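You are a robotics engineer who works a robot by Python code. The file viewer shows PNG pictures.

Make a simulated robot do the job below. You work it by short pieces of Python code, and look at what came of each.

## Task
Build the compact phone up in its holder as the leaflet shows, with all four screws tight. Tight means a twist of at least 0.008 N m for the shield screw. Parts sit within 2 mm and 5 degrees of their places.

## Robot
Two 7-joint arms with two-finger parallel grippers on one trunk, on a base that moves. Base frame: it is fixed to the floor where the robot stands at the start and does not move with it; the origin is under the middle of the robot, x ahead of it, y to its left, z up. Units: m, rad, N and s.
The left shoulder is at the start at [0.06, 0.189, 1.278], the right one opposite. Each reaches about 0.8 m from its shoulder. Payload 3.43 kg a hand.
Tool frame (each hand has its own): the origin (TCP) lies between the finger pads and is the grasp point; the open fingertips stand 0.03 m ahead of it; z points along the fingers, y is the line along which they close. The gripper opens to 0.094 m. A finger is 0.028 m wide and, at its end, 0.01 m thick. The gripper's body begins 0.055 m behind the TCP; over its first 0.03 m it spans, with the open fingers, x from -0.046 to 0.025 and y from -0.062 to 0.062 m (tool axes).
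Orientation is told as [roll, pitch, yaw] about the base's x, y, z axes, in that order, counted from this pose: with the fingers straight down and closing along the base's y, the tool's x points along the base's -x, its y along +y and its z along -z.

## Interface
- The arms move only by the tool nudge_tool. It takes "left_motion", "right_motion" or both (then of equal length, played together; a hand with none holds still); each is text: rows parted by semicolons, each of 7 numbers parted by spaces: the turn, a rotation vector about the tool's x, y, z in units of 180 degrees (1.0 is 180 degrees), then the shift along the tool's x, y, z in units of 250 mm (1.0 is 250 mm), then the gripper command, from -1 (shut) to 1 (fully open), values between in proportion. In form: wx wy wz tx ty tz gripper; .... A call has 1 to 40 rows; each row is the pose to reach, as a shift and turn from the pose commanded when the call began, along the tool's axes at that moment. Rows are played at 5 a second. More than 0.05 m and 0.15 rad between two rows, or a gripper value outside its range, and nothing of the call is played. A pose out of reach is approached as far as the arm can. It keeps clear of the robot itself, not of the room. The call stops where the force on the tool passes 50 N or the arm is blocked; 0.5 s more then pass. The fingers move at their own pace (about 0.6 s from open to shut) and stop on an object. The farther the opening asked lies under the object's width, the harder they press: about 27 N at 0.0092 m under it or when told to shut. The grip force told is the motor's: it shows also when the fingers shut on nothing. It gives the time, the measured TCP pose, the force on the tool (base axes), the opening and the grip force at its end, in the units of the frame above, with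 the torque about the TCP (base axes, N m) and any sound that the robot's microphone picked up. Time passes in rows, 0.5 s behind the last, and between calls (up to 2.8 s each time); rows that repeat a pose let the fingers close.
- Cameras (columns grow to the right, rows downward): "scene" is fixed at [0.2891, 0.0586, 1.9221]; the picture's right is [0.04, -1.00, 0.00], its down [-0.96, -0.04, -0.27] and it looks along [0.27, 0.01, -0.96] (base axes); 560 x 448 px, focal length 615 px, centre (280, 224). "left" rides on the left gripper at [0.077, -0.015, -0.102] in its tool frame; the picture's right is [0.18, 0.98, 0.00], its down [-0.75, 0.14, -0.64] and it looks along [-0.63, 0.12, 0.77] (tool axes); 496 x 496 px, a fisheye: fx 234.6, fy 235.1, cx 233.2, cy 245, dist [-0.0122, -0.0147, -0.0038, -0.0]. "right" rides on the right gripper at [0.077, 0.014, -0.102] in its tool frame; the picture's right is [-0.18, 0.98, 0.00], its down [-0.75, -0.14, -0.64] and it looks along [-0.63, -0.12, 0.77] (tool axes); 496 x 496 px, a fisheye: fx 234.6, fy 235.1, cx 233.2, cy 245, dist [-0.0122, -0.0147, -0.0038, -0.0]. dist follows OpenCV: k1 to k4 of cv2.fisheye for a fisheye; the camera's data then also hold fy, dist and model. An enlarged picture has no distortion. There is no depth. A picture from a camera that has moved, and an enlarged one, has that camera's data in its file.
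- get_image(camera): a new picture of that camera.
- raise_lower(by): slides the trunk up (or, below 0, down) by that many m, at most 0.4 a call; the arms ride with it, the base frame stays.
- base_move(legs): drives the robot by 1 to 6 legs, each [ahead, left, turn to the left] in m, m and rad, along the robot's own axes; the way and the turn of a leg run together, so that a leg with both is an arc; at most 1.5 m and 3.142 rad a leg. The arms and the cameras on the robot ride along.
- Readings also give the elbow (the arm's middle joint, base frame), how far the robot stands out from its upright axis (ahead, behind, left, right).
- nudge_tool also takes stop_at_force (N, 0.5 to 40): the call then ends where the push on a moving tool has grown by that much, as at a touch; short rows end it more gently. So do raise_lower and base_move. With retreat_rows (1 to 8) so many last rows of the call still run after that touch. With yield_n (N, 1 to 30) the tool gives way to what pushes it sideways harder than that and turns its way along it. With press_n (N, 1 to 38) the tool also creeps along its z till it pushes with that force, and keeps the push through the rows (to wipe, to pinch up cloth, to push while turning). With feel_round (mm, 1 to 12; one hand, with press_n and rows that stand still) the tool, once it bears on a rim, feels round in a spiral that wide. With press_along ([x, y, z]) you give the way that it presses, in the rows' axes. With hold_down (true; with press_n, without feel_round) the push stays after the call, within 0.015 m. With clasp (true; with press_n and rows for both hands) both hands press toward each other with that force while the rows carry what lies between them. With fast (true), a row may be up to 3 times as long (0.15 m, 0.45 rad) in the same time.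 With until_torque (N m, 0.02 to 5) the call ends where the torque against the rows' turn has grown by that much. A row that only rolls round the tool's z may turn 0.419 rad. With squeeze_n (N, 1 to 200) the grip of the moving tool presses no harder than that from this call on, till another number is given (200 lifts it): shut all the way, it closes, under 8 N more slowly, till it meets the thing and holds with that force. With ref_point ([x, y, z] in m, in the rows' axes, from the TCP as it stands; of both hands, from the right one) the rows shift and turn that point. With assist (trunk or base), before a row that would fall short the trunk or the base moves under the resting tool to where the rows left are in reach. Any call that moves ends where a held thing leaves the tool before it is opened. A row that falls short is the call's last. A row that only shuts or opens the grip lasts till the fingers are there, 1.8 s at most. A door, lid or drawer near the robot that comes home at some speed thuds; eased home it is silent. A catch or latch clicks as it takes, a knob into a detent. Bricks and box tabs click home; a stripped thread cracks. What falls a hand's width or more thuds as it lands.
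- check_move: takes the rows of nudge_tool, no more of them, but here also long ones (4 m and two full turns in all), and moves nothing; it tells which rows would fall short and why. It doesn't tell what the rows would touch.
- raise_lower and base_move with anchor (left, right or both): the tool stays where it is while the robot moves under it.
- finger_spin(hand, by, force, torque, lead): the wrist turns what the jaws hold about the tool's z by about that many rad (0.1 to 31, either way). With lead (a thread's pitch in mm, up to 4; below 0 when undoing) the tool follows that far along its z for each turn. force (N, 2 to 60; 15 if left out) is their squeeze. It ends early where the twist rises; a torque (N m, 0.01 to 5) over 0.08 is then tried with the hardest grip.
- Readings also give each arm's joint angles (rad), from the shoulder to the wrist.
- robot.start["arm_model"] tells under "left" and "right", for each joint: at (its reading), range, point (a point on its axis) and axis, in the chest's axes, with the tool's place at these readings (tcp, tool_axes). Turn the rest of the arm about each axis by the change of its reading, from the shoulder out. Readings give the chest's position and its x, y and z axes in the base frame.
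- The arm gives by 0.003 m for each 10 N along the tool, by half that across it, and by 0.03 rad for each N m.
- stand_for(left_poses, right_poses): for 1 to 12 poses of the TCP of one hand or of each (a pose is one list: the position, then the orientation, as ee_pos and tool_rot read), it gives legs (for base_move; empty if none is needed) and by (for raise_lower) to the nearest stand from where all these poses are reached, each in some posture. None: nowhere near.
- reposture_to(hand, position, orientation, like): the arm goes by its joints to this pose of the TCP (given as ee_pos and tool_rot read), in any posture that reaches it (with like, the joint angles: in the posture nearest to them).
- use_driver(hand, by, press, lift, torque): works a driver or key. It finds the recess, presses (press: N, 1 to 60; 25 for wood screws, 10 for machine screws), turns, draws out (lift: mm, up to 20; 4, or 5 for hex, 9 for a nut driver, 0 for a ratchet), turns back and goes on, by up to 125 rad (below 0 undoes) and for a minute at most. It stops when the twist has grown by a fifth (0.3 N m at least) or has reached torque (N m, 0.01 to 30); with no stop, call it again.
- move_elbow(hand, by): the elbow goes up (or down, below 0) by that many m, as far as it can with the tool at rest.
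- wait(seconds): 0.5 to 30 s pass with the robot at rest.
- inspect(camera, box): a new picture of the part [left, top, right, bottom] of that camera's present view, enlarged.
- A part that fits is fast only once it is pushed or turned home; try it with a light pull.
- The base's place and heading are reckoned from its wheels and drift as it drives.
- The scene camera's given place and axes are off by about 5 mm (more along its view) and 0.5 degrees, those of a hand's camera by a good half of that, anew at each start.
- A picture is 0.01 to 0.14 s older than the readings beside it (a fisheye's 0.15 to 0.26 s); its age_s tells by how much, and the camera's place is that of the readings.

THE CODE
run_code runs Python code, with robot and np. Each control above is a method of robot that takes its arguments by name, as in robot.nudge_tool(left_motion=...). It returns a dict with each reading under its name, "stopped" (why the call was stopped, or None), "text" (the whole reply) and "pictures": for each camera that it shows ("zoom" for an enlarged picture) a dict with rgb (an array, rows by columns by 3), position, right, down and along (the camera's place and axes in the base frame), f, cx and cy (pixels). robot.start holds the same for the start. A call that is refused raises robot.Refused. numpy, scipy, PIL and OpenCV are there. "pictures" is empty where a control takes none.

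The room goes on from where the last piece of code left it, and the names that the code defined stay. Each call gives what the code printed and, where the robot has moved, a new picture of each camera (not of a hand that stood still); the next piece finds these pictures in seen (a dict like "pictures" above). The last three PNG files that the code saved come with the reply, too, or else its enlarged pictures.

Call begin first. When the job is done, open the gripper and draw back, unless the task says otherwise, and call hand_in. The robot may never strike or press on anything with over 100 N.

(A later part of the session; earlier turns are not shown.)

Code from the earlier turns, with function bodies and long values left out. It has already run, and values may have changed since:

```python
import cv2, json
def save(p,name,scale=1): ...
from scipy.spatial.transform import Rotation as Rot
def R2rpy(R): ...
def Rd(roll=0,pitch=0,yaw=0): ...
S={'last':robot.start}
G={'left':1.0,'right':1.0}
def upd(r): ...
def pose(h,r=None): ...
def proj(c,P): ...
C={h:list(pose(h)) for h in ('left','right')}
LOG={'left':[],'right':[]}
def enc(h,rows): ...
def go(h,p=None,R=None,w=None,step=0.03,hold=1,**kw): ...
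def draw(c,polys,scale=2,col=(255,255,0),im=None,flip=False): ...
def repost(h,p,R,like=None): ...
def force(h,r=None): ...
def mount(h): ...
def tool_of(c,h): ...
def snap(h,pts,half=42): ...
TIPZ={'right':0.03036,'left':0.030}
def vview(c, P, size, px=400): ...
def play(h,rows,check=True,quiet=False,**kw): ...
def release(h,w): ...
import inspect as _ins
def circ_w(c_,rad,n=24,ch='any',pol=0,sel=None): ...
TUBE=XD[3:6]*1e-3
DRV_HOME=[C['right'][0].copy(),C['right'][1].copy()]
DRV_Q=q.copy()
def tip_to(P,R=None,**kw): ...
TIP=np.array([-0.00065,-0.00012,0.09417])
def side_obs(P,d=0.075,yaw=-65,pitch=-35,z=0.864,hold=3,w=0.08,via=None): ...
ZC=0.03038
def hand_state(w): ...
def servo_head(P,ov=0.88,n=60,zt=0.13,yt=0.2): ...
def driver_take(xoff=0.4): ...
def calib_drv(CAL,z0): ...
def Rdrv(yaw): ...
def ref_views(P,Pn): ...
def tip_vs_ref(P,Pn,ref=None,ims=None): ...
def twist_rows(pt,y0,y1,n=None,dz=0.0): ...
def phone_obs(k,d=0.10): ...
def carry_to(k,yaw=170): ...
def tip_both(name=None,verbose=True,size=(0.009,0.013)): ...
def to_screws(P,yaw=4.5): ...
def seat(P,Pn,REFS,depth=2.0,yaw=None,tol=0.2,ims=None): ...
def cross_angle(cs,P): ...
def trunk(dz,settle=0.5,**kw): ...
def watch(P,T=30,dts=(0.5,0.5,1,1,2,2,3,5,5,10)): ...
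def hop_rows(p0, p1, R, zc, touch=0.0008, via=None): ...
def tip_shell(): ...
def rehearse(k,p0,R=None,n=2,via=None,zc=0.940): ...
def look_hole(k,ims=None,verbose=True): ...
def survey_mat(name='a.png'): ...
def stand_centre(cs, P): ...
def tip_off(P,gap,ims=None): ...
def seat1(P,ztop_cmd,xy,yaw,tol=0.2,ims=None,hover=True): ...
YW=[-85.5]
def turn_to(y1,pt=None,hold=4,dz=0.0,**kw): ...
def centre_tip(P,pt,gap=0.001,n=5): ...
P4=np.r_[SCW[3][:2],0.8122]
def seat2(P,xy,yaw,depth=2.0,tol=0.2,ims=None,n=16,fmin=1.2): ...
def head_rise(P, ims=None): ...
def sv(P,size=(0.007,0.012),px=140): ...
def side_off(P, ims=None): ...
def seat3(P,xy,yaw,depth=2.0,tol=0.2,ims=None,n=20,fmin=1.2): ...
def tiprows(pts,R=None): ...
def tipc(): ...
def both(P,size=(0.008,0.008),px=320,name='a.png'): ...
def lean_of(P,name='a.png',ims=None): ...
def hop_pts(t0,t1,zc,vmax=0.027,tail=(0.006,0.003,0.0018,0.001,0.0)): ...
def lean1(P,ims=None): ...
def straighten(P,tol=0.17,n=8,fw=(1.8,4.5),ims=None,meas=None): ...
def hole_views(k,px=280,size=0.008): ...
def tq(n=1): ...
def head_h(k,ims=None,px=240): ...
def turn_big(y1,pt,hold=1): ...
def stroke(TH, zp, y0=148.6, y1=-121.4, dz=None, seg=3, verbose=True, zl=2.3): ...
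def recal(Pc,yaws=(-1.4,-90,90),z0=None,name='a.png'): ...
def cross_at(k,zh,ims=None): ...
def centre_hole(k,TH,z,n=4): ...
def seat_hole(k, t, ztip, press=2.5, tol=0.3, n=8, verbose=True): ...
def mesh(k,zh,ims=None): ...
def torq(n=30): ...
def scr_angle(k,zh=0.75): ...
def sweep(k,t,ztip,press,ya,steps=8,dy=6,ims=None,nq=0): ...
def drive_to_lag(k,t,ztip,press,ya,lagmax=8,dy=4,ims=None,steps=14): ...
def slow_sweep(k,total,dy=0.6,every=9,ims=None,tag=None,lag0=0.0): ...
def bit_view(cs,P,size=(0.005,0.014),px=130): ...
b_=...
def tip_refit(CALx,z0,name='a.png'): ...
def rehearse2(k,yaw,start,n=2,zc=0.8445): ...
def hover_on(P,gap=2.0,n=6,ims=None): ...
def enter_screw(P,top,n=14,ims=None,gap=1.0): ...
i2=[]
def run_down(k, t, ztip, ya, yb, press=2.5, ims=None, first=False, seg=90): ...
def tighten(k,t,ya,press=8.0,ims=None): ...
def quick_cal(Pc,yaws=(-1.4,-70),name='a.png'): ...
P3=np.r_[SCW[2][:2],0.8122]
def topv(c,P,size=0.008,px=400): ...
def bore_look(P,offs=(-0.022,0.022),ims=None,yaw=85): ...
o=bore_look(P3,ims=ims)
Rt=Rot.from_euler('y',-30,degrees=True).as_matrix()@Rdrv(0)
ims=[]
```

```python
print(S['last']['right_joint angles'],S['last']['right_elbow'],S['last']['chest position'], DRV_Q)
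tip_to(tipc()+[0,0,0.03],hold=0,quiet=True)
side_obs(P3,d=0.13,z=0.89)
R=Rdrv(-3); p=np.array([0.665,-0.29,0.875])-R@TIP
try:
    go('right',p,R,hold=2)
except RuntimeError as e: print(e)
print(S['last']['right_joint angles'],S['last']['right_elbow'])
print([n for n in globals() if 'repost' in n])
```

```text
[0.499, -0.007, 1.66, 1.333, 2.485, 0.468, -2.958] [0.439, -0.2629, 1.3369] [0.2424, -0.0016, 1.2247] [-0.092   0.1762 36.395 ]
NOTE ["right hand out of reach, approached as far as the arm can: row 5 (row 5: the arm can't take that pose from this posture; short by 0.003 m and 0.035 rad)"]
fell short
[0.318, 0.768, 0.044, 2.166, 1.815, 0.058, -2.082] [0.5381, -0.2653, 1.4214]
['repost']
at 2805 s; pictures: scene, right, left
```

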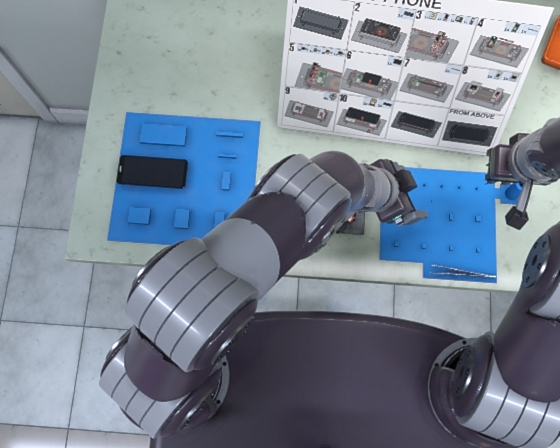

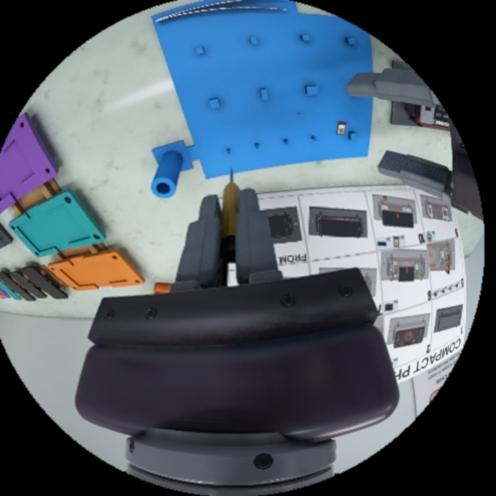

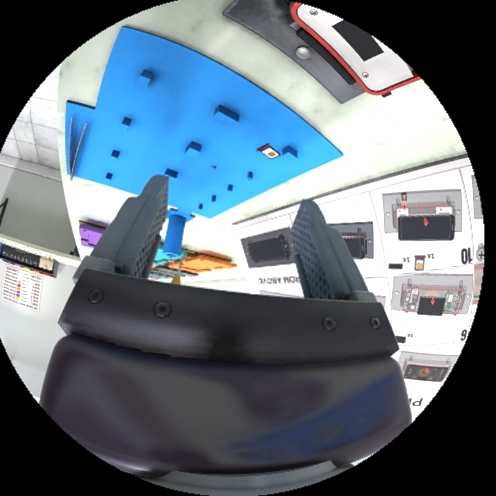

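```python
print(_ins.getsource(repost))
print(tipc())
r=upd(robot.reposture_to(hand='right',position=list(map(float,np.array([0.66,-0.28,0.915])-R@TIP)),orientation=list(map(float,R2rpy(R))),like=[0.0,0.6,0.55,1.75,0.0,0.25,-0.25]))
print(r['right_joint angles'],r['right_elbow'],r['right_ee_pos'],r['chest position'],r['stopped'])
C['right']=[np.array([0.66,-0.28,0.915])-R@TIP,R]; LOG['right']=[]; YW[0]=-3
print(pose('right',r)[0]-C['right'][0])
```

```text
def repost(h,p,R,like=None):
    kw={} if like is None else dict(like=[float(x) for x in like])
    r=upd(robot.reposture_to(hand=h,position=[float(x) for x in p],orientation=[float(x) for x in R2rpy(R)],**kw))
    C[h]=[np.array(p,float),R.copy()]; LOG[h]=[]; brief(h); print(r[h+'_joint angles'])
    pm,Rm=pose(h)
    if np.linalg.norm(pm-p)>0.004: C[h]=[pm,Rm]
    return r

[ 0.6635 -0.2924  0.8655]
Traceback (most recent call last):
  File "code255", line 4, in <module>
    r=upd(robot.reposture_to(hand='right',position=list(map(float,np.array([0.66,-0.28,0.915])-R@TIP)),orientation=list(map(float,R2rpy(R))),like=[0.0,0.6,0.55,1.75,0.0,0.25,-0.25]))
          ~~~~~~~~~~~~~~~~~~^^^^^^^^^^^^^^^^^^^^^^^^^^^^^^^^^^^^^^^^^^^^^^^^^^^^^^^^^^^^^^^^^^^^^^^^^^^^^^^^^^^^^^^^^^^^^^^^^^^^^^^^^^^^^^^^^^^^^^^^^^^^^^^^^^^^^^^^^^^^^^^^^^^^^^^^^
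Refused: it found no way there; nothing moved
at 2805 s; pictures: scene
```

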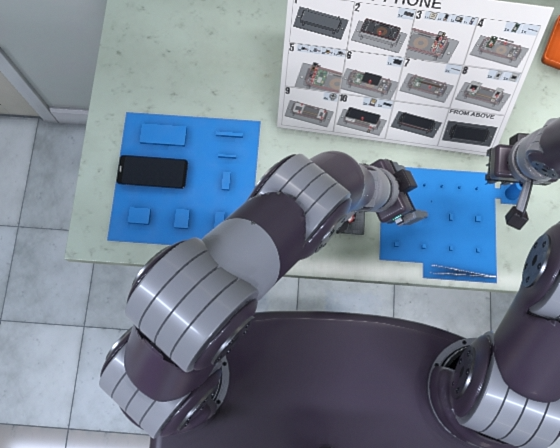

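```python
for tp in ([0.63,-0.27,0.89],[0.62,-0.27,0.87],[0.60,-0.26,0.88]):
    try:
        repost('right',np.array(tp)-R@TIP,R,like=[0.0,0.6,0.55,1.75,0.0,0.25,-0.25]); break
    except robot.Refused as e: print(tp,e)
print(S['last']['right_elbow'],S['last']['chest position'])
```

```text
right t=2807.6 p [ 0.6292 -0.2704  0.9852] rpy [ 0.29 -3.84 -2.92] F [-0.2, -0.5, 0.0] w 0.0127 gf 27.0 stopped None
[0.251, 0.735, -0.253, 2.367, 0.079, 0.225, -0.278]
[0.5029, -0.2406, 1.4391] [0.2436, -0.0008, 1.1964]
at 2808 s; pictures: scene, right
```

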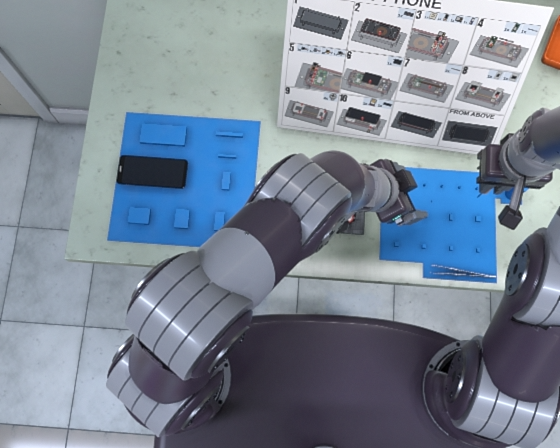

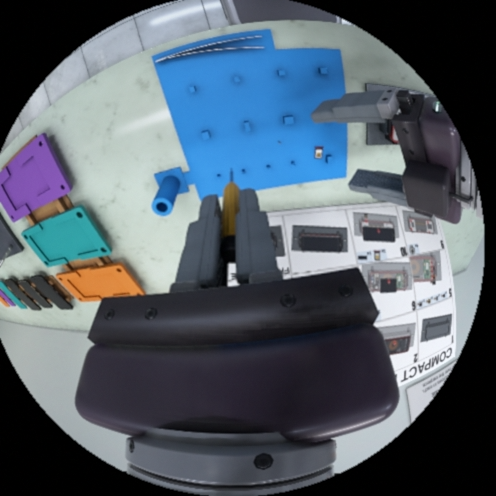

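```python
print(pose('left')[0]-C['left'][0])
YW[0]=-3
tip_to([P3[0],P3[1],0.835],hold=0,quiet=True)
side_obs(P3,d=0.08)
tip_to([P3[0],P3[1],0.816],hold=4,step=0.008)
print(S['last']['right_joint angles'],S['last']['chest position'])
def bore_off(P,ims=None):
    d=tip_off(P,0.0); o,rv_=side_off(P+[0,0,0.003]); return d,o,rv_
def side_off(P,ims=None,zb=(1.8,4.5)):
    b_=snap('left',[P+[0,0,0.012]]); v=vview(b_,P,(0.008,0.020),200); im=np.float32(v['rgb']); mm=200/8
    def ctr(z0,z1,half,ch):
        r0=int(proj(v,P+[0,0,z1*1e-3])[1]); r1=int(proj(v,P+[0,0,z0*1e-3])[1]); pr=ch(im[r0:r1]).mean(0); g_=np.gradient(cv2.GaussianBlur(pr[None],(0,0),1.5)[0])
        xs_=np.arange(200)+0.5; cs_=np.arange(100-45,100+45,0.25); sc_=np.interp(cs_-half*mm,xs_,g_)-np.interp(cs_+half*mm,xs_,g_); return (cs_[sc_.argmax()]-100)/mm
    a=ctr(zb[0],zb[1],0.68,lambda i:-i[...,2]); b=ctr(-6.5,-4.0,2.36,lambda i:-i[...,1])
    if ims is not None: ims.append(np.array(draw(v,[[P+v['right']*a*1e-3+[0,0,np.mean(zb)*1e-3]],[P+v['right']*b*1e-3-[0,0,0.005]]],1,(255,0,0))))
    return (a-b)*1e-3,v['right']
def bore_off(P,zb,ims=None):
    d=tip_off(P,0.0); o,rv_=side_off(P,ims,zb); R=C['right'][1]; cp=C['right'][0]+R@np.array([0.077,0.014,-0.102]); rr_=np.cross(P-cp,[0,0,1.]); rr_/=np.linalg.norm(rr_)
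    return np.linalg.solve(np.array([rr_[:2],rv_[:2]]),[rr_@d,o])
ims=[]; got=[]; t=np.r_[P3[:2],0.8140]
for j in range(5):
    play('right',tiprows([t+[0,0,0.001]]*2+[t]*6),check=False,quiet=True); d=bore_off(P3,(4,6.5),ims); got.append(t[:2]-d); t[:2]=np.mean(got,0); print((d*1e3).round(2),force('right'))
XY3=t[:2].copy(); print(XY3); save(np.hstack(ims),'a.png')
```

```text
[-0.0013 -0.0017 -0.0003]
right at [ 0.676  -0.2644  0.9103] [-0. -4. -3.] err [-0.8  0.2 -0. ] [0.3 0.2 0.1] F [0.1, -0.37, -0.2] w 0.0127 gf 26.7
[0.204, 0.997, -0.211, 2.122, 0.087, 0.166, -0.239] [0.2438, -0.0009, 1.1964]
[-0.33 -0.23] [ 0.15 -0.06 -0.15]
[0.41 0.08] [ 0.11 -0.12 -0.44]
[0.12 0.31] [ 0.16 -0.16 -0.21]
[-0.08 -0.56] [ 0.06  0.12 -0.45]
[0.14 0.17] [ 0.12  0.14 -0.43]
[ 0.6778 -0.2645]
at 2820 s; pictures: scene, right, left, a.png
```

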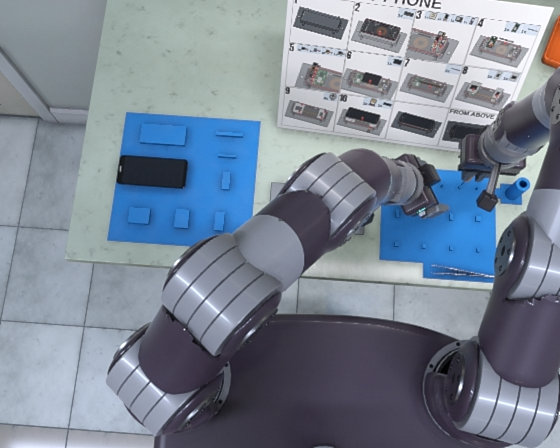

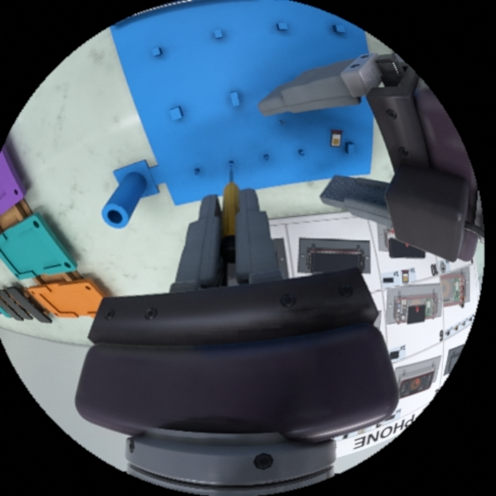

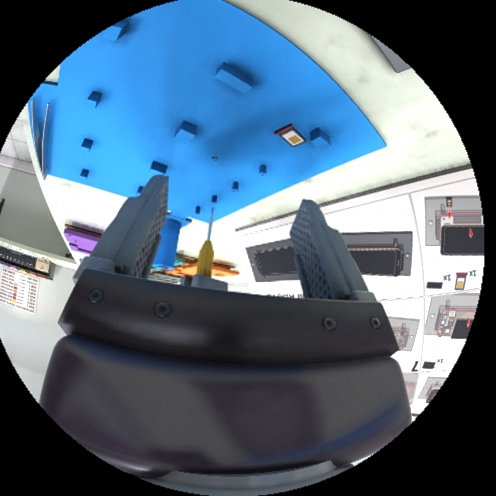

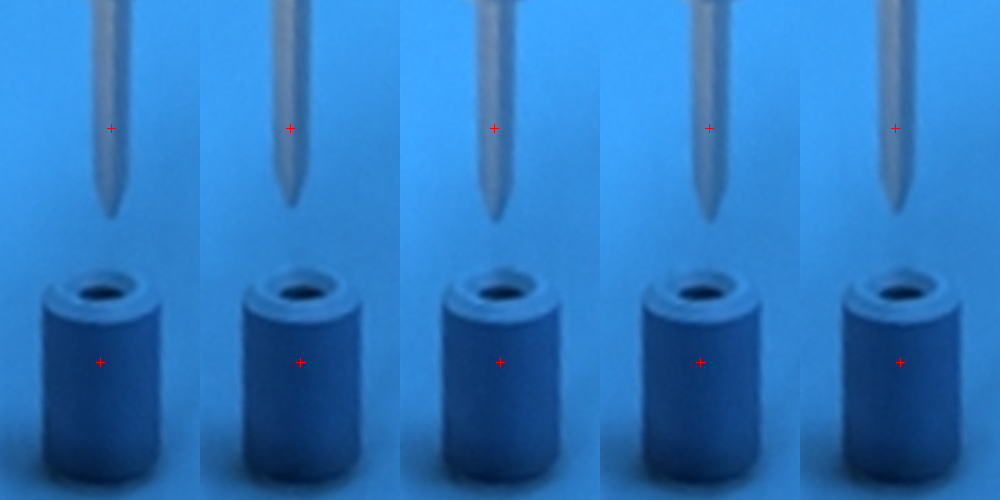

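```python
side_obs(P3,d=0.17,z=0.90)
def bore_in(xy,zs,fmax,verbose=True):
    play('right',tiprows([np.r_[xy,0.8125]]*2+[np.r_[xy,0.8105],np.r_[xy,0.8085]]),check=False,quiet=True)
    for z in zs:
        play('right',tiprows([np.r_[xy,z]]*5),check=False,quiet=True); f=force('right')
        if verbose: print('z %.4f'%z,f)
        if f[2]>fmax: break
    return f
f=bore_in(XY3,np.arange(0.8075,0.802,-0.0007),5.5)
for y_ in (-23,-43): r=turn_to(y_,hold=2,check=False); print(y_,force('right'),r['right_wrist_torque'])
t=tipc()
for dz in (1,2,3,4,5):
    r=play('right',tiprows([t+[0,0,dz*1e-3]]),check=False,quiet=True); print(dz,r['right_force'])
play('right',tiprows([t+[0,0,0.008],t+[0,0,0.014],t+[0,0,0.02]]),check=False,quiet=True)
ims=[]; o=bore_look(P3,ims=ims); save(cv2.resize(np.hstack(ims),None,fx=2,fy=2),'a.png')
```

```text
z 0.8075 [ 0.58 -0.55 -0.2 ]
z 0.8068 [ 0.7  -0.53  0.08]
z 0.8061 [ 0.27 -0.87 -0.07]
z 0.8054 [ 0.33 -0.63 -0.06]
z 0.8047 [ 0.58 -0.22  0.72]
z 0.8040 [ 0.02 -0.74  5.66]
-23 [-0.93  0.26  5.06] [-0.03, -0.01, 0.0]
-43 [-0.87 -0.94  5.18] [-0.08, 0.05, 0.02]
1 [-1.3, -0.5, 2.0]
2 [-0.8, 0.2, 0.3]
3 [0.0, 0.3, 0.2]
4 [0.3, -0.5, -1.0]
5 [-0.4, 0.5, 0.0]
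cross lies 3.80 mm under the bore mouth angle [-6. -9.] score [0.66 0.66]
at 2842 s; pictures: scene, right, left, a.png
```

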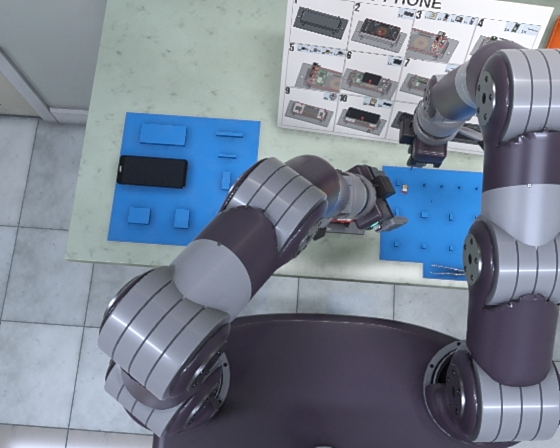

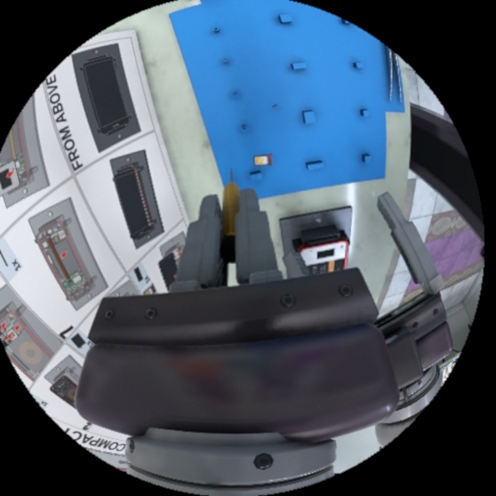

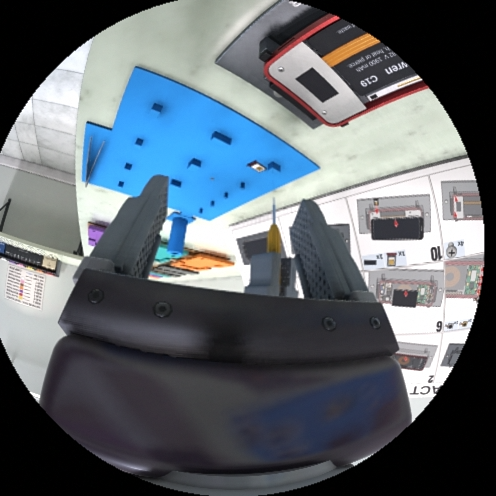

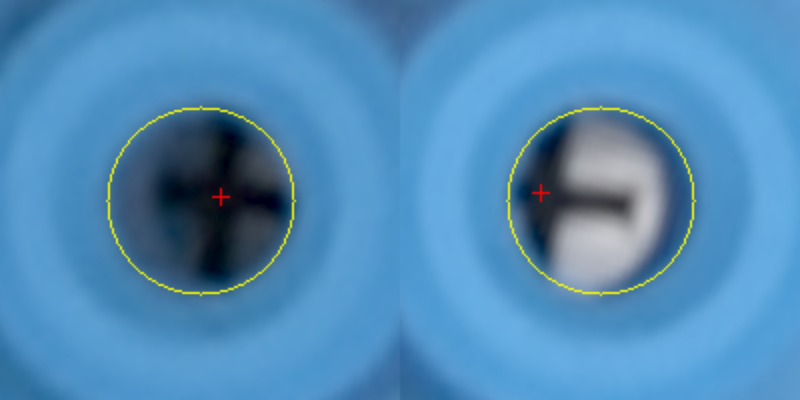

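```python
def to_bore(yaw,xy=None):
    xy=XY3 if xy is None else xy
    tip_to(np.r_[xy,0.825],Rdrv(yaw),hold=0,quiet=True); YW[0]=yaw; tip_to(np.r_[xy,0.815],hold=2,quiet=True,step=0.005)
XY3b=XY3+[0.0001,-0.0002]
to_bore(85-90)
f=bore_in(XY3b,[0.806,0.8047,0.8041,0.8036],4.0)
t=tipc(); up=t+[0,0,f[2]/2.6e3+0.0015]
rows=tiprows([(t+up)/2,up,up])+twist_rows(up,YW[0],YW[0]+32); YW[0]+=32; R=rows[-1][1]
rows+=tiprows([up,up+[0,0,0.002],up+[0,0,0.005],up+[0,0,0.010],up+[0,0,0.016]],R)
play('right',rows,check=False)
ims=[]; o=bore_look(P3,ims=ims); print(o); save(cv2.resize(np.hstack(ims),None,fx=2,fy=2),'a.png')
```

```text
z 0.8060 [ 0.05 -0.13 -0.2 ]
z 0.8047 [-0.4   1.08  4.21]
right at [ 0.6763 -0.2653  0.9181] [-0. -4. 27.] err [ 0.3  0.1 -0. ] [-0.  -0.2 -0.3] F [0.8, -1.2, -0.7] w 0.0127 gf 27.1
cross lies 3.97 mm under the bore mouth angle [-6. -9.] score [0.68 0.64]
[[-0.1062 -0.38   -6.      0.6795]
 [ 0.1103  0.48   -9.      0.6436]]
at 2857 s; pictures: scene, a.png
```

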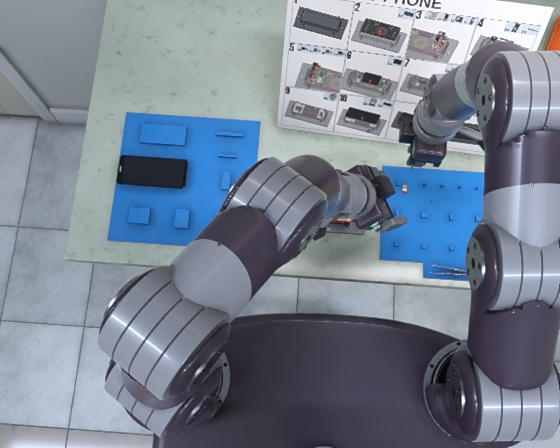

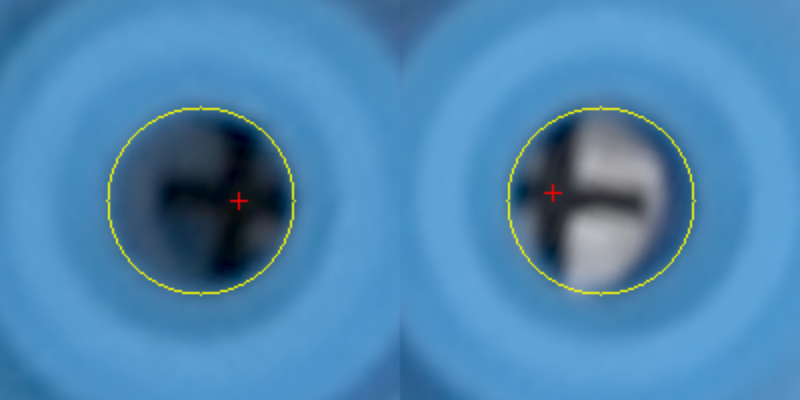

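```python
def press_bore(xy,F,verbose=True):
    f=bore_in(xy,[0.806,0.8047],9,verbose=False); t=tipc()
    for j in range(8):
        if verbose: print('  ',((t-np.r_[XY3,0.805])*1e3).round(2),f)
        if f[2]>F-1.5 and np.linalg.norm(f[:2])<0.05*F+0.3: break
        t=t+np.r_[np.clip(f[:2]*0.3,-0.5,0.5),-np.clip((F-f[2])/3.0,-1,2)]*1e-3
        play('right',tiprows([t]*6),check=False,quiet=True); f=force('right')
    return f
def yank(dz=0.035,land=True):
    t=tipc(); Ls=np.array([XY3[0]-0.015,XY3[1],0.8062])
    r=play('right',tiprows([t+[0,0,dz]]*2+[np.r_[Ls[:2],0.83],np.r_[Ls[:2],0.818],np.r_[Ls[:2],0.811],np.r_[Ls[:2],0.8085],np.r_[Ls[:2],0.807]]+[Ls]*4),check=False)
    a_=snap('right',[Ls,P3]); return np.hstack([vview(a_,Ls,(0.012,0.012),200)['rgb'],vview(a_,P3,(0.012,0.012),200)['rgb']])
to_bore(-7)
f=press_bore(XY3b,15)
upd(robot.wait(seconds=1.5))
im=yank(); 
tip_to(tipc()+[0,0,0.02],hold=0,quiet=True)
ims=[]; o=bore_look(P3,ims=ims); print(o); save(cv2.resize(np.hstack([im]+ims),None,fx=1.5,fy=1.5),'a.png')
```

```text
[ 0.1 -0.2 -0.3] [-0.22 -0.31  2.08]
   [ 0.03 -0.29 -2.3 ] [-0.36  0.71  7.94]
   [-0.07 -0.08 -4.3 ] [-1.2  -0.3  13.06]
   [-0.43 -0.17 -4.95] [-1.15 -0.59 12.8 ]
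   [-0.78 -0.35 -5.68] [ 0.05 -0.66 15.03]
right at [ 0.6611 -0.2641  0.9005] [-0. -4. -7.] err [ 0.6  1.  -0.7] [-0.2  0.  -0. ] F [0.44, 0.0, -0.19] w 0.0127 gf 26.5
cross lies 5.02 mm under the bore mouth angle [-45.  -3.] score [0.71 0.47]
[[ -0.1059  -0.8    -45.       0.706 ]
 [  0.1093   0.28    -3.       0.4713]]
at 2882 s; pictures: scene, a.png
```

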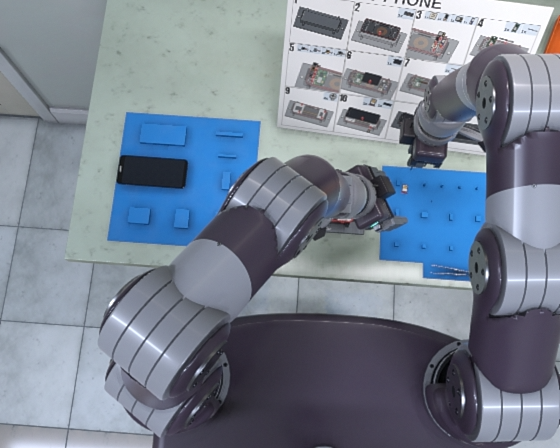

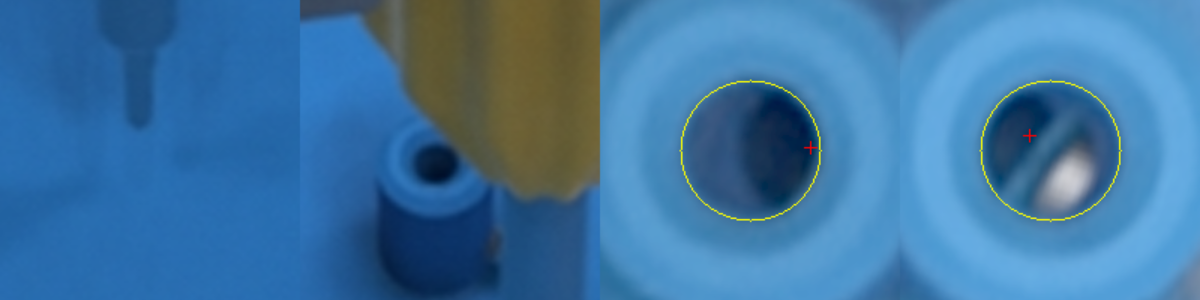

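```python
Pb=P3-[0,0,0.006]; ims=[]
Rm,pm=mount('right'); R=Rd(0,0,85)
go('right',P3+[0,0,0.207]-R@pm,R,hold=4,quiet=True); c=snap('right',[P3],half=20)[0]; im=topv(c,Pb,0.012,400); ims.append(np.uint8(255*(im/255.)**0.7))
tip_to([P3[0],P3[1]+0.012,0.835],Rdrv(60),hold=4,quiet=True); YW[0]=60; ims.append(vview(snap('right',[Pb],half=20),Pb,(0.012,0.012),400)['rgb'])
tip_to([P3[0]+0.015,P3[1],0.835],Rdrv(0),hold=4,quiet=True); YW[0]=0; ims.append(vview(snap('right',[Pb],half=20),Pb,(0.012,0.012),400)['rgb'])
side_obs(P3,d=0.09); ims.append(vview(snap('left',[Pb],half=20),Pb,(0.012,0.012),400)['rgb'])
save(np.vstack([np.hstack(ims[:2]),np.hstack(ims[2:])]),'a.png')
```

```text
at 2890 s; pictures: scene, right, left, a.png
```

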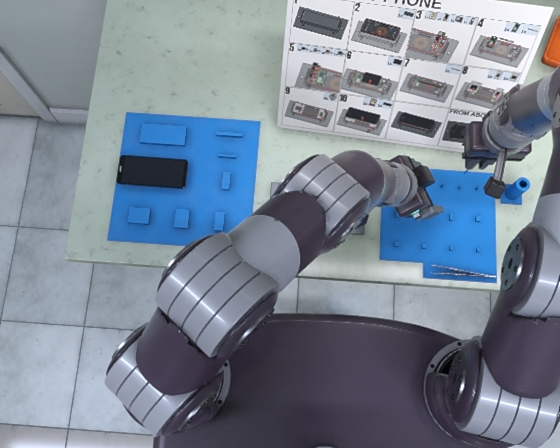

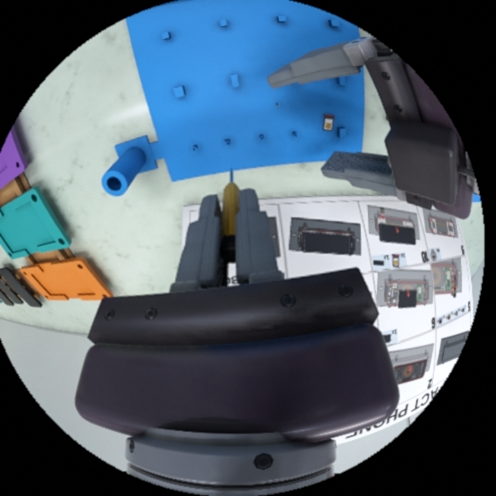

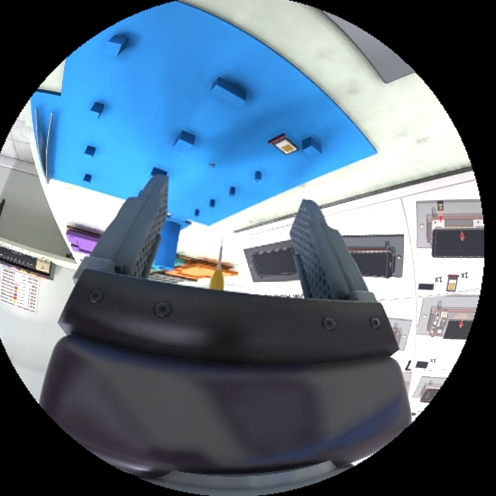

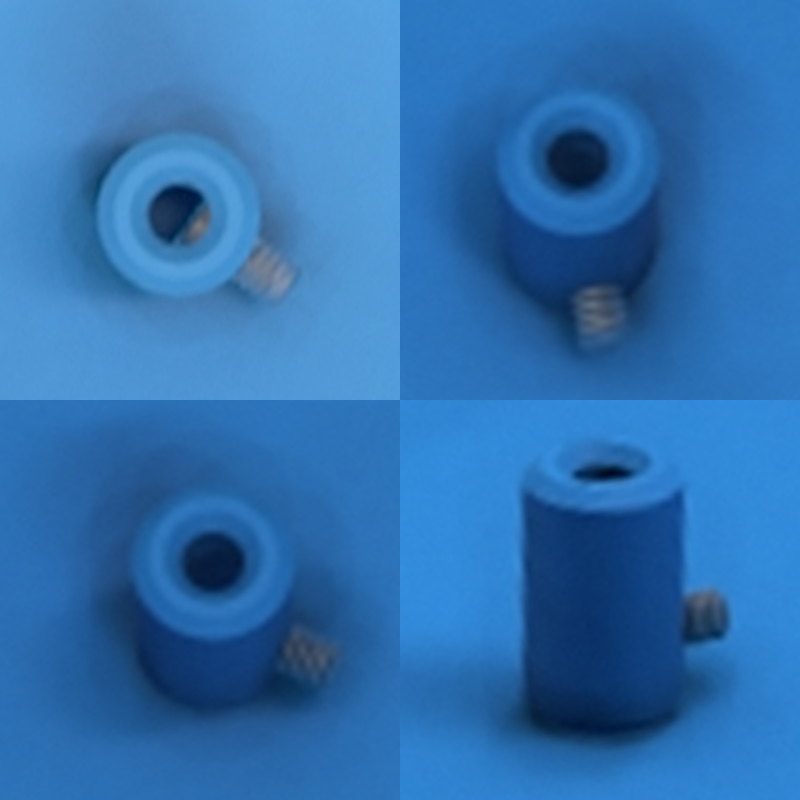

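```python
p,R=C['left']; ims=[]
for sy in (-1,1):
    Q=p+R@np.array([0,sy*0.04,0.022]); c=snap('right',[Q],half=42); ims.append(vview(c,Q,(0.04,0.04),480)['rgb'])
save(np.hstack(ims),'a.png')
Q=p+R@np.array([0,0.04,0.022]); c=snap('left',[Q,p+R@np.array([0,-0.04,0.022])],half=42); save(np.hstack([k['rgb'] for k in c]),'b.png')
```

```text
at 2890 s; pictures: a.png, b.png
```

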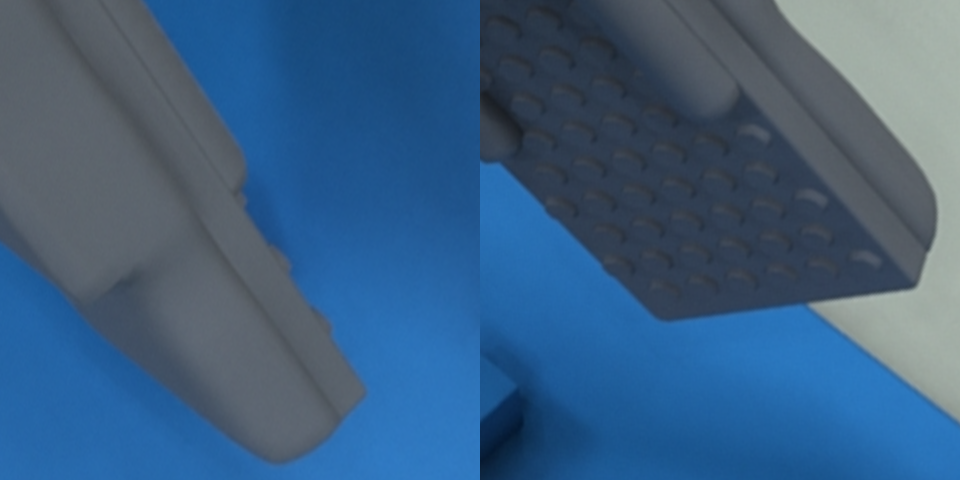

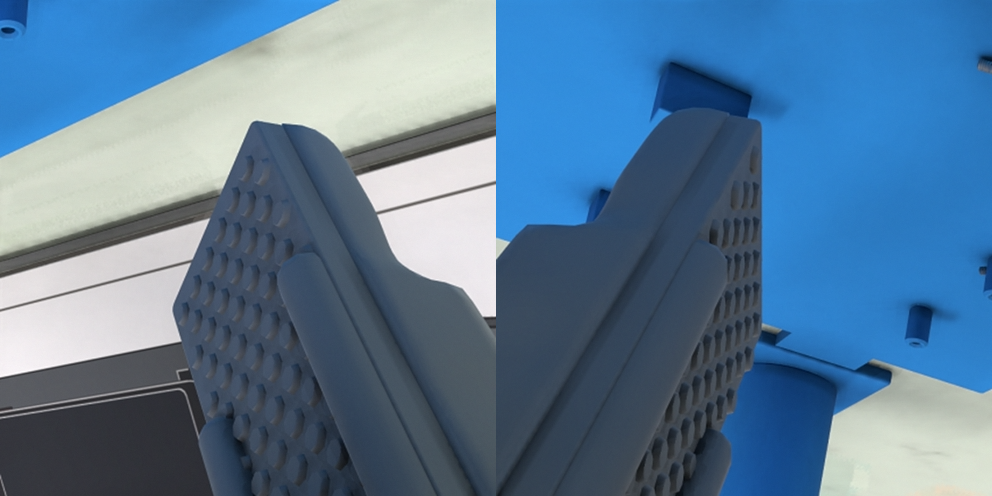

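```python
tip_to(np.r_[tipc()[:2],0.875],hold=0,quiet=True); tip_to([0.60,-0.33,0.875],hold=0,quiet=True); tip_to([0.57,-0.47,0.875],hold=1)
print(S['last']['right_joint angles'])
AZ=238.0; RL=Rd(0,0,AZ-360); print(RL[:,0])
def lpose(xs,z,ys=0.0,P=None,R=None):
    # left TCP that puts point P at tool (xs,ys) with the fingertips z above the mat
    P=P3 if P is None else P; R=RL if R is None else R
    p=P-R@np.array([xs,ys,0])*1e-3; p[2]=0.8035+z*1e-3+TIPZ['left']; return p
go('left',np.r_[C['left'][0][:2],0.885],hold=0,quiet=True)
go('left',lpose(22,40),RL,w=0.012,hold=1,step=0.02)
go('left',lpose(22,12),hold=4,step=0.012); print(S['last']['left_joint angles'])
b_=snap('left',[P3]); p,R=tool_of(b_[0],'left'); print(((P3-p)@R*1e3).round(2))
save(b_[0]['rgb'],'a.png')
```

```text
right at [ 0.5683 -0.4699  0.9693] [-0. -4.  0.] err [ 1.2 -0.1  0.3] [-0.1  0.1 -0. ] F [0.6, -0.1, -0.6] w 0.0127 gf 26.7
[0.836, 0.648, 0.19, 1.901, 0.145, 0.356, -0.97]
[0.5299 0.848  0.    ]
Traceback (most recent call last):
  File "code263", line 10, in <module>
    go('left',lpose(22,40),RL,w=0.012,hold=1,step=0.02)
    ~~^^^^^^^^^^^^^^^^^^^^^^^^^^^^^^^^^^^^^^^^^^^^^^^^^
  File "code14", line 37, in go
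    return play(h,path_rows(h,[(p,R,None if w is None else gcmd(w))],step=step,hold=hold),**kw)
  File "code41", line 7, in play
    if 'every row is in reach' not in t: raise RuntimeError(t)
                                         ^^^^^^^^^^^^^^^^^^^^^
RuntimeError: left hand would fall short: row 11, 12, 13 (row 11: joint 6 at its end (1 is at the shoulder); short by 0.005 m and 0.052 rad; no clear posture reaches the last pose from here; it does with the base 0.0 m ahead and -0.1 to the left; it does with the tool turned by [-0.279, -0.436, 0.0] rad about the base axes; with assist the robot looks for a place from which the rows are in reach)
at 2895 s; pictures: scene, right, left
```

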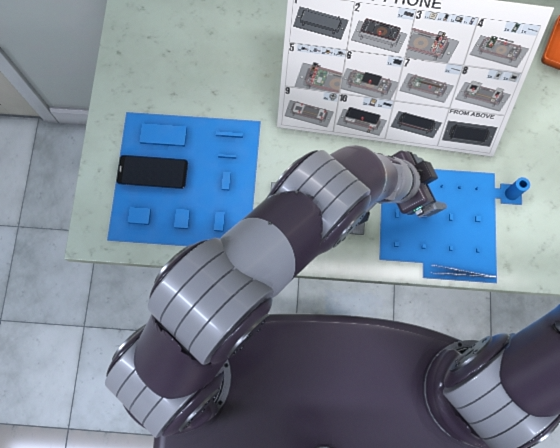

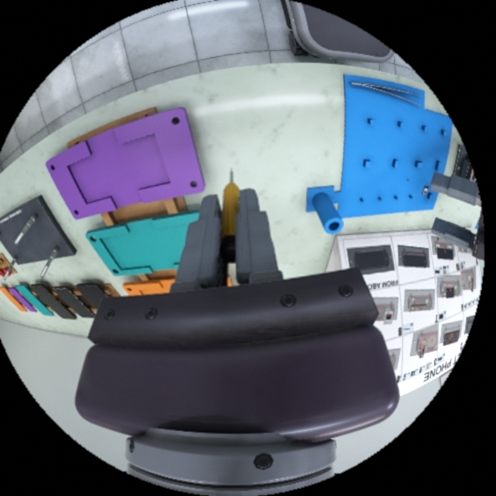

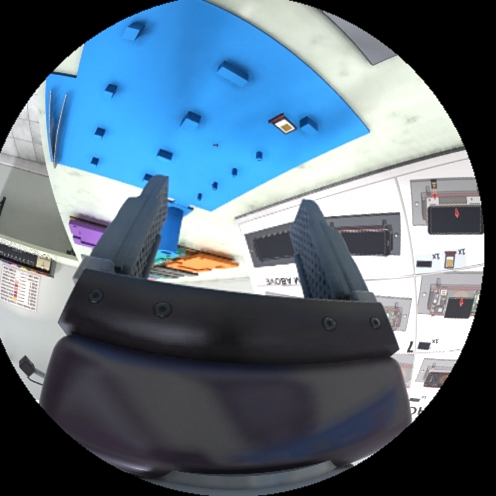

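```python
def reach(h,wps):
    rows=[(p,R,G[h]) for p,R in wps]; t=robot.check_move(**{h+'_motion':';'.join(enc(h,rows))})['text']; return t[:330]
def RLr(rho,az=AZ,pitch=0): return Rd(0,0,az-360)@Rot.from_euler('x',rho,degrees=True).as_matrix()@Rot.from_euler('y',pitch,degrees=True).as_matrix()
def lpose2(xs,z,R,ys=0.0,P=None):
    P=P3 if P is None else P
    q=np.r_[P[:2],0.8035+z*1e-3]; return q-R@np.array([xs*1e-3,ys*1e-3,TIPZ['left']])
print(RLr(5)[:,2], S['last']['left_joint angles'],S['last']['chest position'])
for rho in (0,3,5,8):
    s=np.sign(-RLr(5)[1,2]); R=RLr(rho*s); Rh=RLr(14*s)
    print(rho,reach('left',[(lpose2(22,30,Rh),Rh),(lpose2(22,12,Rh),Rh),(lpose2(16,1,R),R)]))
```

```text
[-0.0739  0.0462 -0.9962] [-0.712, 0.616, 1.047, 1.031, 2.035, 0.264, -2.405] [0.2423, -0.0025, 1.2023]
0 left hand would fall short: row 3 (row 3: joint 6 at its end (1 is at the shoulder); short by 0.007 m and 0.105 rad; no clear posture reaches the last pose from here; it does with the base 0.0 m ahead and -0.1 to the left; it does with the tool turned by [-0.279, -0.436, 0.0] rad about the base axes; with assist the robot looks 
3 left hand would fall short: row 3 (row 3: joint 6 at its end (1 is at the shoulder); short by 0.004 m and 0.052 rad; no clear posture reaches the last pose from here; it does with the base 0.1 m ahead and 0.0 to the left; it does with the tool turned by [-0.279, -0.436, 0.0] rad about the base axes; with assist the robot looks f
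5 every row is in reach
8 every row is in reach
at 2895 s; pictures: scene
```

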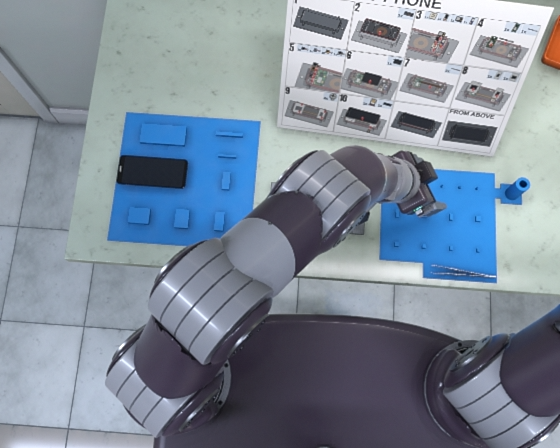

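```python
print(DRV_HOME[0],np.degrees(R2rpy(DRV_HOME[1])),TUBE)
side_obs(P3,d=0.11,z=0.875)
yh=float(np.degrees(R2rpy(DRV_HOME[1]))[2]); AX=(DRV_HOME[0]+DRV_HOME[1]@np.array([0.0004,0,0.0365]))[:2]; print(AX)
tip_to([0.60,-0.42,0.885],hold=0,quiet=True)
tip_to(np.r_[AX,0.885],Rdrv(yh),hold=1,quiet=True); YW[0]=yh
tip_to(np.r_[AX,0.866],hold=4,step=0.01)
a_=snap('right',[np.r_[TUBE[:2],0.862]]); b_=snap('left',[np.r_[TUBE[:2],0.862]])
save(np.hstack([vview(c,np.r_[TUBE[:2],0.862],(0.035,0.035),400)['rgb'] for c in (a_,b_)]),'a.png')
```

```text
[ 0.6699 -0.3631  0.899 ] [  0.    0.  -35.5] [ 0.6692 -0.3635  0.8622]
[ 0.6696 -0.3628]
right at [ 0.6682 -0.3617  0.9603] [ -0.   -4.  -35.5] err [-0.  -0.3  0.3] [-0.   0.   0.1] F [0.09, -0.23, -0.4] w 0.0127 gf 26.8
at 2900 s; pictures: scene, right, left, a.png
```

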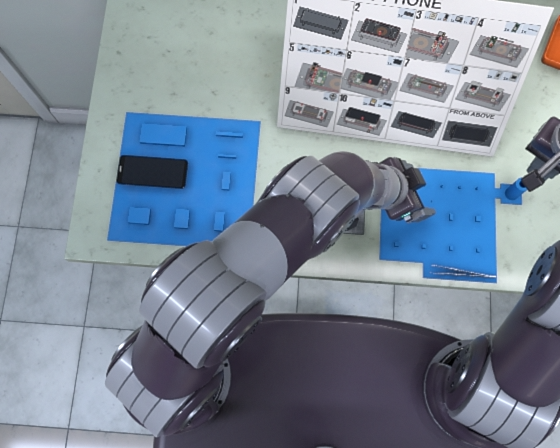

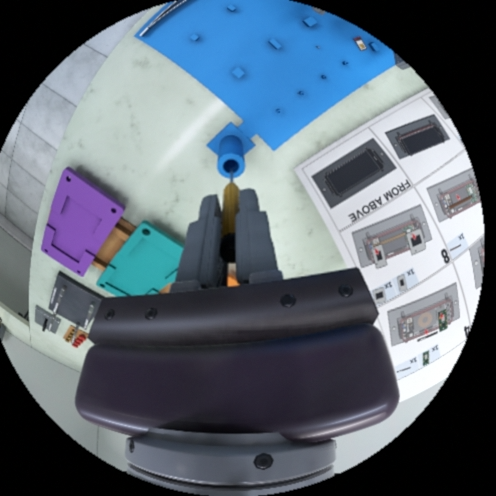

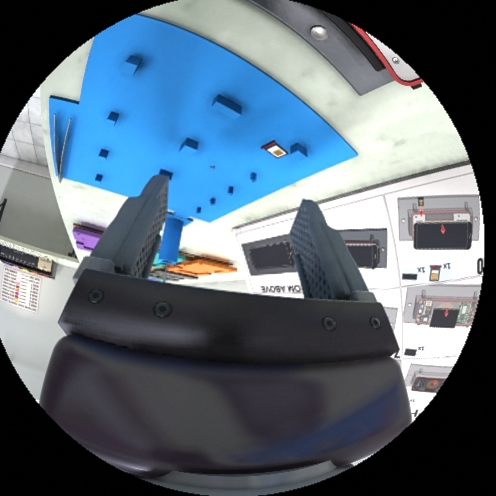

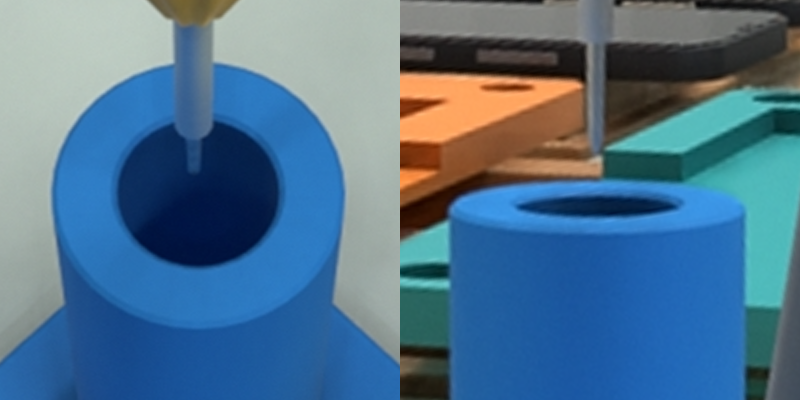

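```python
def driver_back2():
    yh=float(np.degrees(R2rpy(DRV_HOME[1]))[2])
    if np.linalg.norm(tipc()[:2]-AX)>0.002:
        tip_to(np.r_[tipc()[:2],0.885],hold=0,quiet=True,step=0.02); tip_to(np.r_[AX,0.885],Rdrv(yh),hold=1,quiet=True); YW[0]=yh
    tip_to(np.r_[AX,0.845],hold=1,step=0.01,quiet=True)
    for z_ in (0.835,0.827,0.819,0.811,0.807,0.8053,0.8043,0.8035):
        tip_to(np.r_[AX,z_],hold=3,step=0.003,check=False,quiet=True); f=force('right'); print(z_,f)
        if np.linalg.norm(f)>3.5: print('force!'); return False
        if f[2]>0.8: break
    release('right',0.03); go('right',w=0.05,hold=1,quiet=True)
    go('right',np.r_[C['right'][0][:2],0.975],hold=3,step=0.012,quiet=True); return True
ok=driver_back2(); print(ok)
if ok:
    b_=snap('left',[np.r_[TUBE[:2],0.88]]); im0=vview(b_,np.r_[TUBE[:2],0.88],(0.08,0.08),400)['rgb']
    RR=Rd(0,0,58)
    def rpose(xs,z,R,P,ys=0.0): return np.r_[P[:2],0.8035+z*1e-3]-R@np.array([xs*1e-3,ys*1e-3,ZC])
    go('right',[0.65,-0.29,0.975],Rd(0,0,10),hold=0,quiet=True)
    go('right',rpose(-22,50,RR,P3),RR,w=0.012,hold=0,quiet=True)
    go('right',rpose(-22,12,RR,P3),hold=4,step=0.012)
    b_=snap('left',[P3]); a_=snap('right',[P3])
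    save(np.hstack([im0,vview(b_,P3,(0.04,0.04),400)['rgb'],vview(a_,P3,(0.04,0.04),400)['rgb']]),'a.png')
```

```text
0.835 [ 0.13  0.01 -0.16]
0.827 [-0.34  0.36 -0.17]
0.819 [ 0.34 -0.08 -0.06]
0.811 [-0.05 -0.19 -0.3 ]
0.807 [ 0.13  0.31 -0.48]
0.8053 [-0.32  0.14  0.03]
0.8043 [-0.18 -0.07  0.42]
0.8035 [-0.31 -0.2   0.46]
right at [ 0.6682 -0.3617  0.8978] [ -0.   -4.  -35.5] err [ 0.1 -0.2  0.7] [ 0.1  0.  -0. ] F [0.07, -0.02, -0.08] w 0.0299 gf 0.1
True
right at [ 0.6661 -0.2833  0.8459] [ 0.  0. 58.] err [-0.7  0.6  0.6] [-0.   0.1 -0.3] F [0.07, -0.3, 0.06] w 0.0119 gf 0.1
at 2920 s; pictures: scene, right, a.png
```

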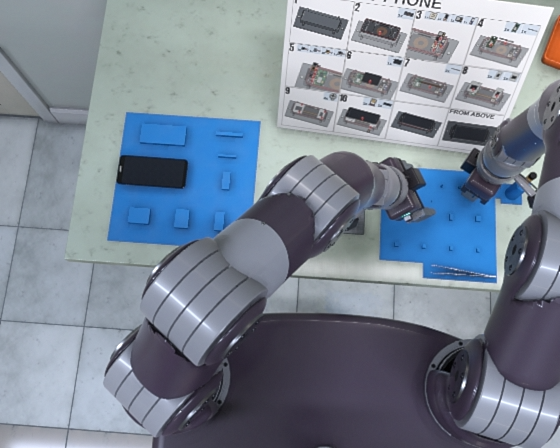

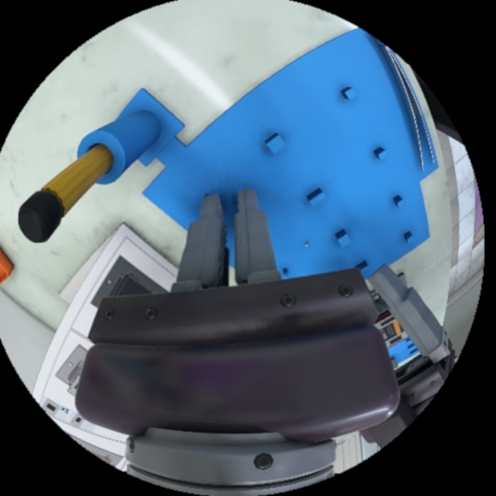

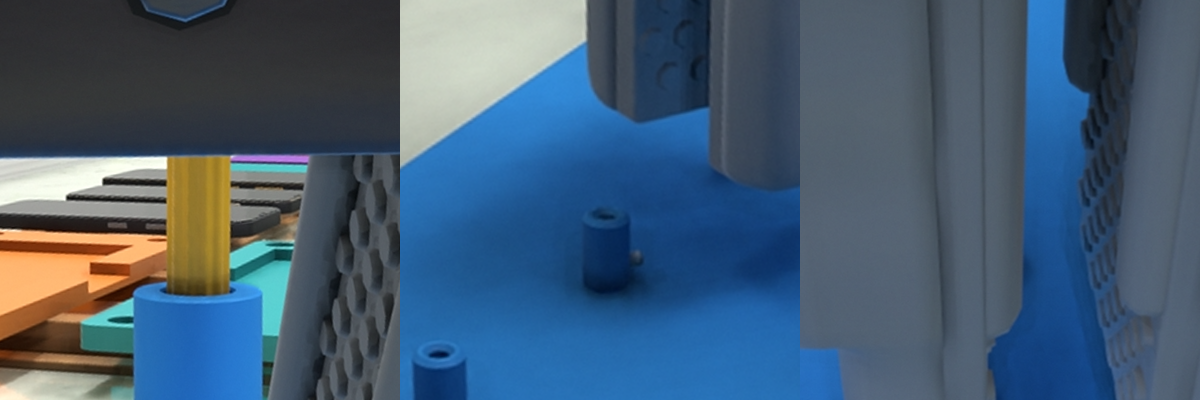

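```python
RR=Rd(0,0,50)
print('stand 4 in tool',((P4-P3)@RR*1e3).round(1))
go('right',rpose(-19,13,RR,P3),RR,w=0.022,hold=0,quiet=True)
side_obs(P3,d=0.11,yaw=-40,z=0.87)
def stand_in_tool(ims=None):
    a_=snap('right',[P3]); s=stand_centre(a_,P3); p,R=tool_of(a_[0],'right'); q=(s-[0,0,0.0008]-p)@R*1e3
    if ims is not None: ims.append(np.array(draw(vview(a_,s-[0,0,0.003],(0.014,0.014),300),[[s],circ_w(s-[0,0,0.00125],2.36e-3,32)[0]],1,(255,0,0))))
    return q-[0,0,ZC*1e3]
ims=[]; got=[]; pm=rpose(-19,11,RR,P3)
for j in range(5):
    play('right',[(pm+[0,0,0.001],RR,G['right'])]*2+[(pm,RR,G['right'])]*6,check=False,quiet=True); q=stand_in_tool(ims if j==4 else None); print(q.round(2)); got.append(pm+RR@np.r_[q[0]+19,q[1],0]*1e-3); pm=np.mean(got,0)
B3=pm+RR@np.array([-0.019,0,0]); print('TCP cmd over the stand axis',B3)
b_=snap('left',[P3]); ims.append(vview(b_,P3,(0.03,0.03),300)['rgb']); save(np.hstack(ims),'a.png')
```

```text
stand 4 in tool [ 25.8 -20.5   0. ]
Traceback (most recent call last):
  File "code267", line 5, in <module>
    side_obs(P3,d=0.11,yaw=-40,z=0.87)
    ~~~~~~~~^^^^^^^^^^^^^^^^^^^^^^^^^^
  File "code151", line 6, in side_obs
    go('left',p,R,w=w,hold=hold,quiet=True,step=0.02)
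    ~~^^^^^^^^^^^^^^^^^^^^^^^^^^^^^^^^^^^^^^^^^^^^^^^
  File "code14", line 37, in go
    return play(h,path_rows(h,[(p,R,None if w is None else gcmd(w))],step=step,hold=hold),**kw)
  File "code41", line 7, in play
    if 'every row is in reach' not in t: raise RuntimeError(t)
                                         ^^^^^^^^^^^^^^^^^^^^^
RuntimeError: left hand would fall short: row 4, 5, 6, 7, 8 (row 4: joint 3, 5 at its end (1 is at the shoulder); short by 0.008 m and 0.07 rad; another posture of the arm reaches the last pose; with assist the robot looks for a place from which the rows are in reach)
at 2921 s; pictures: scene, right
```

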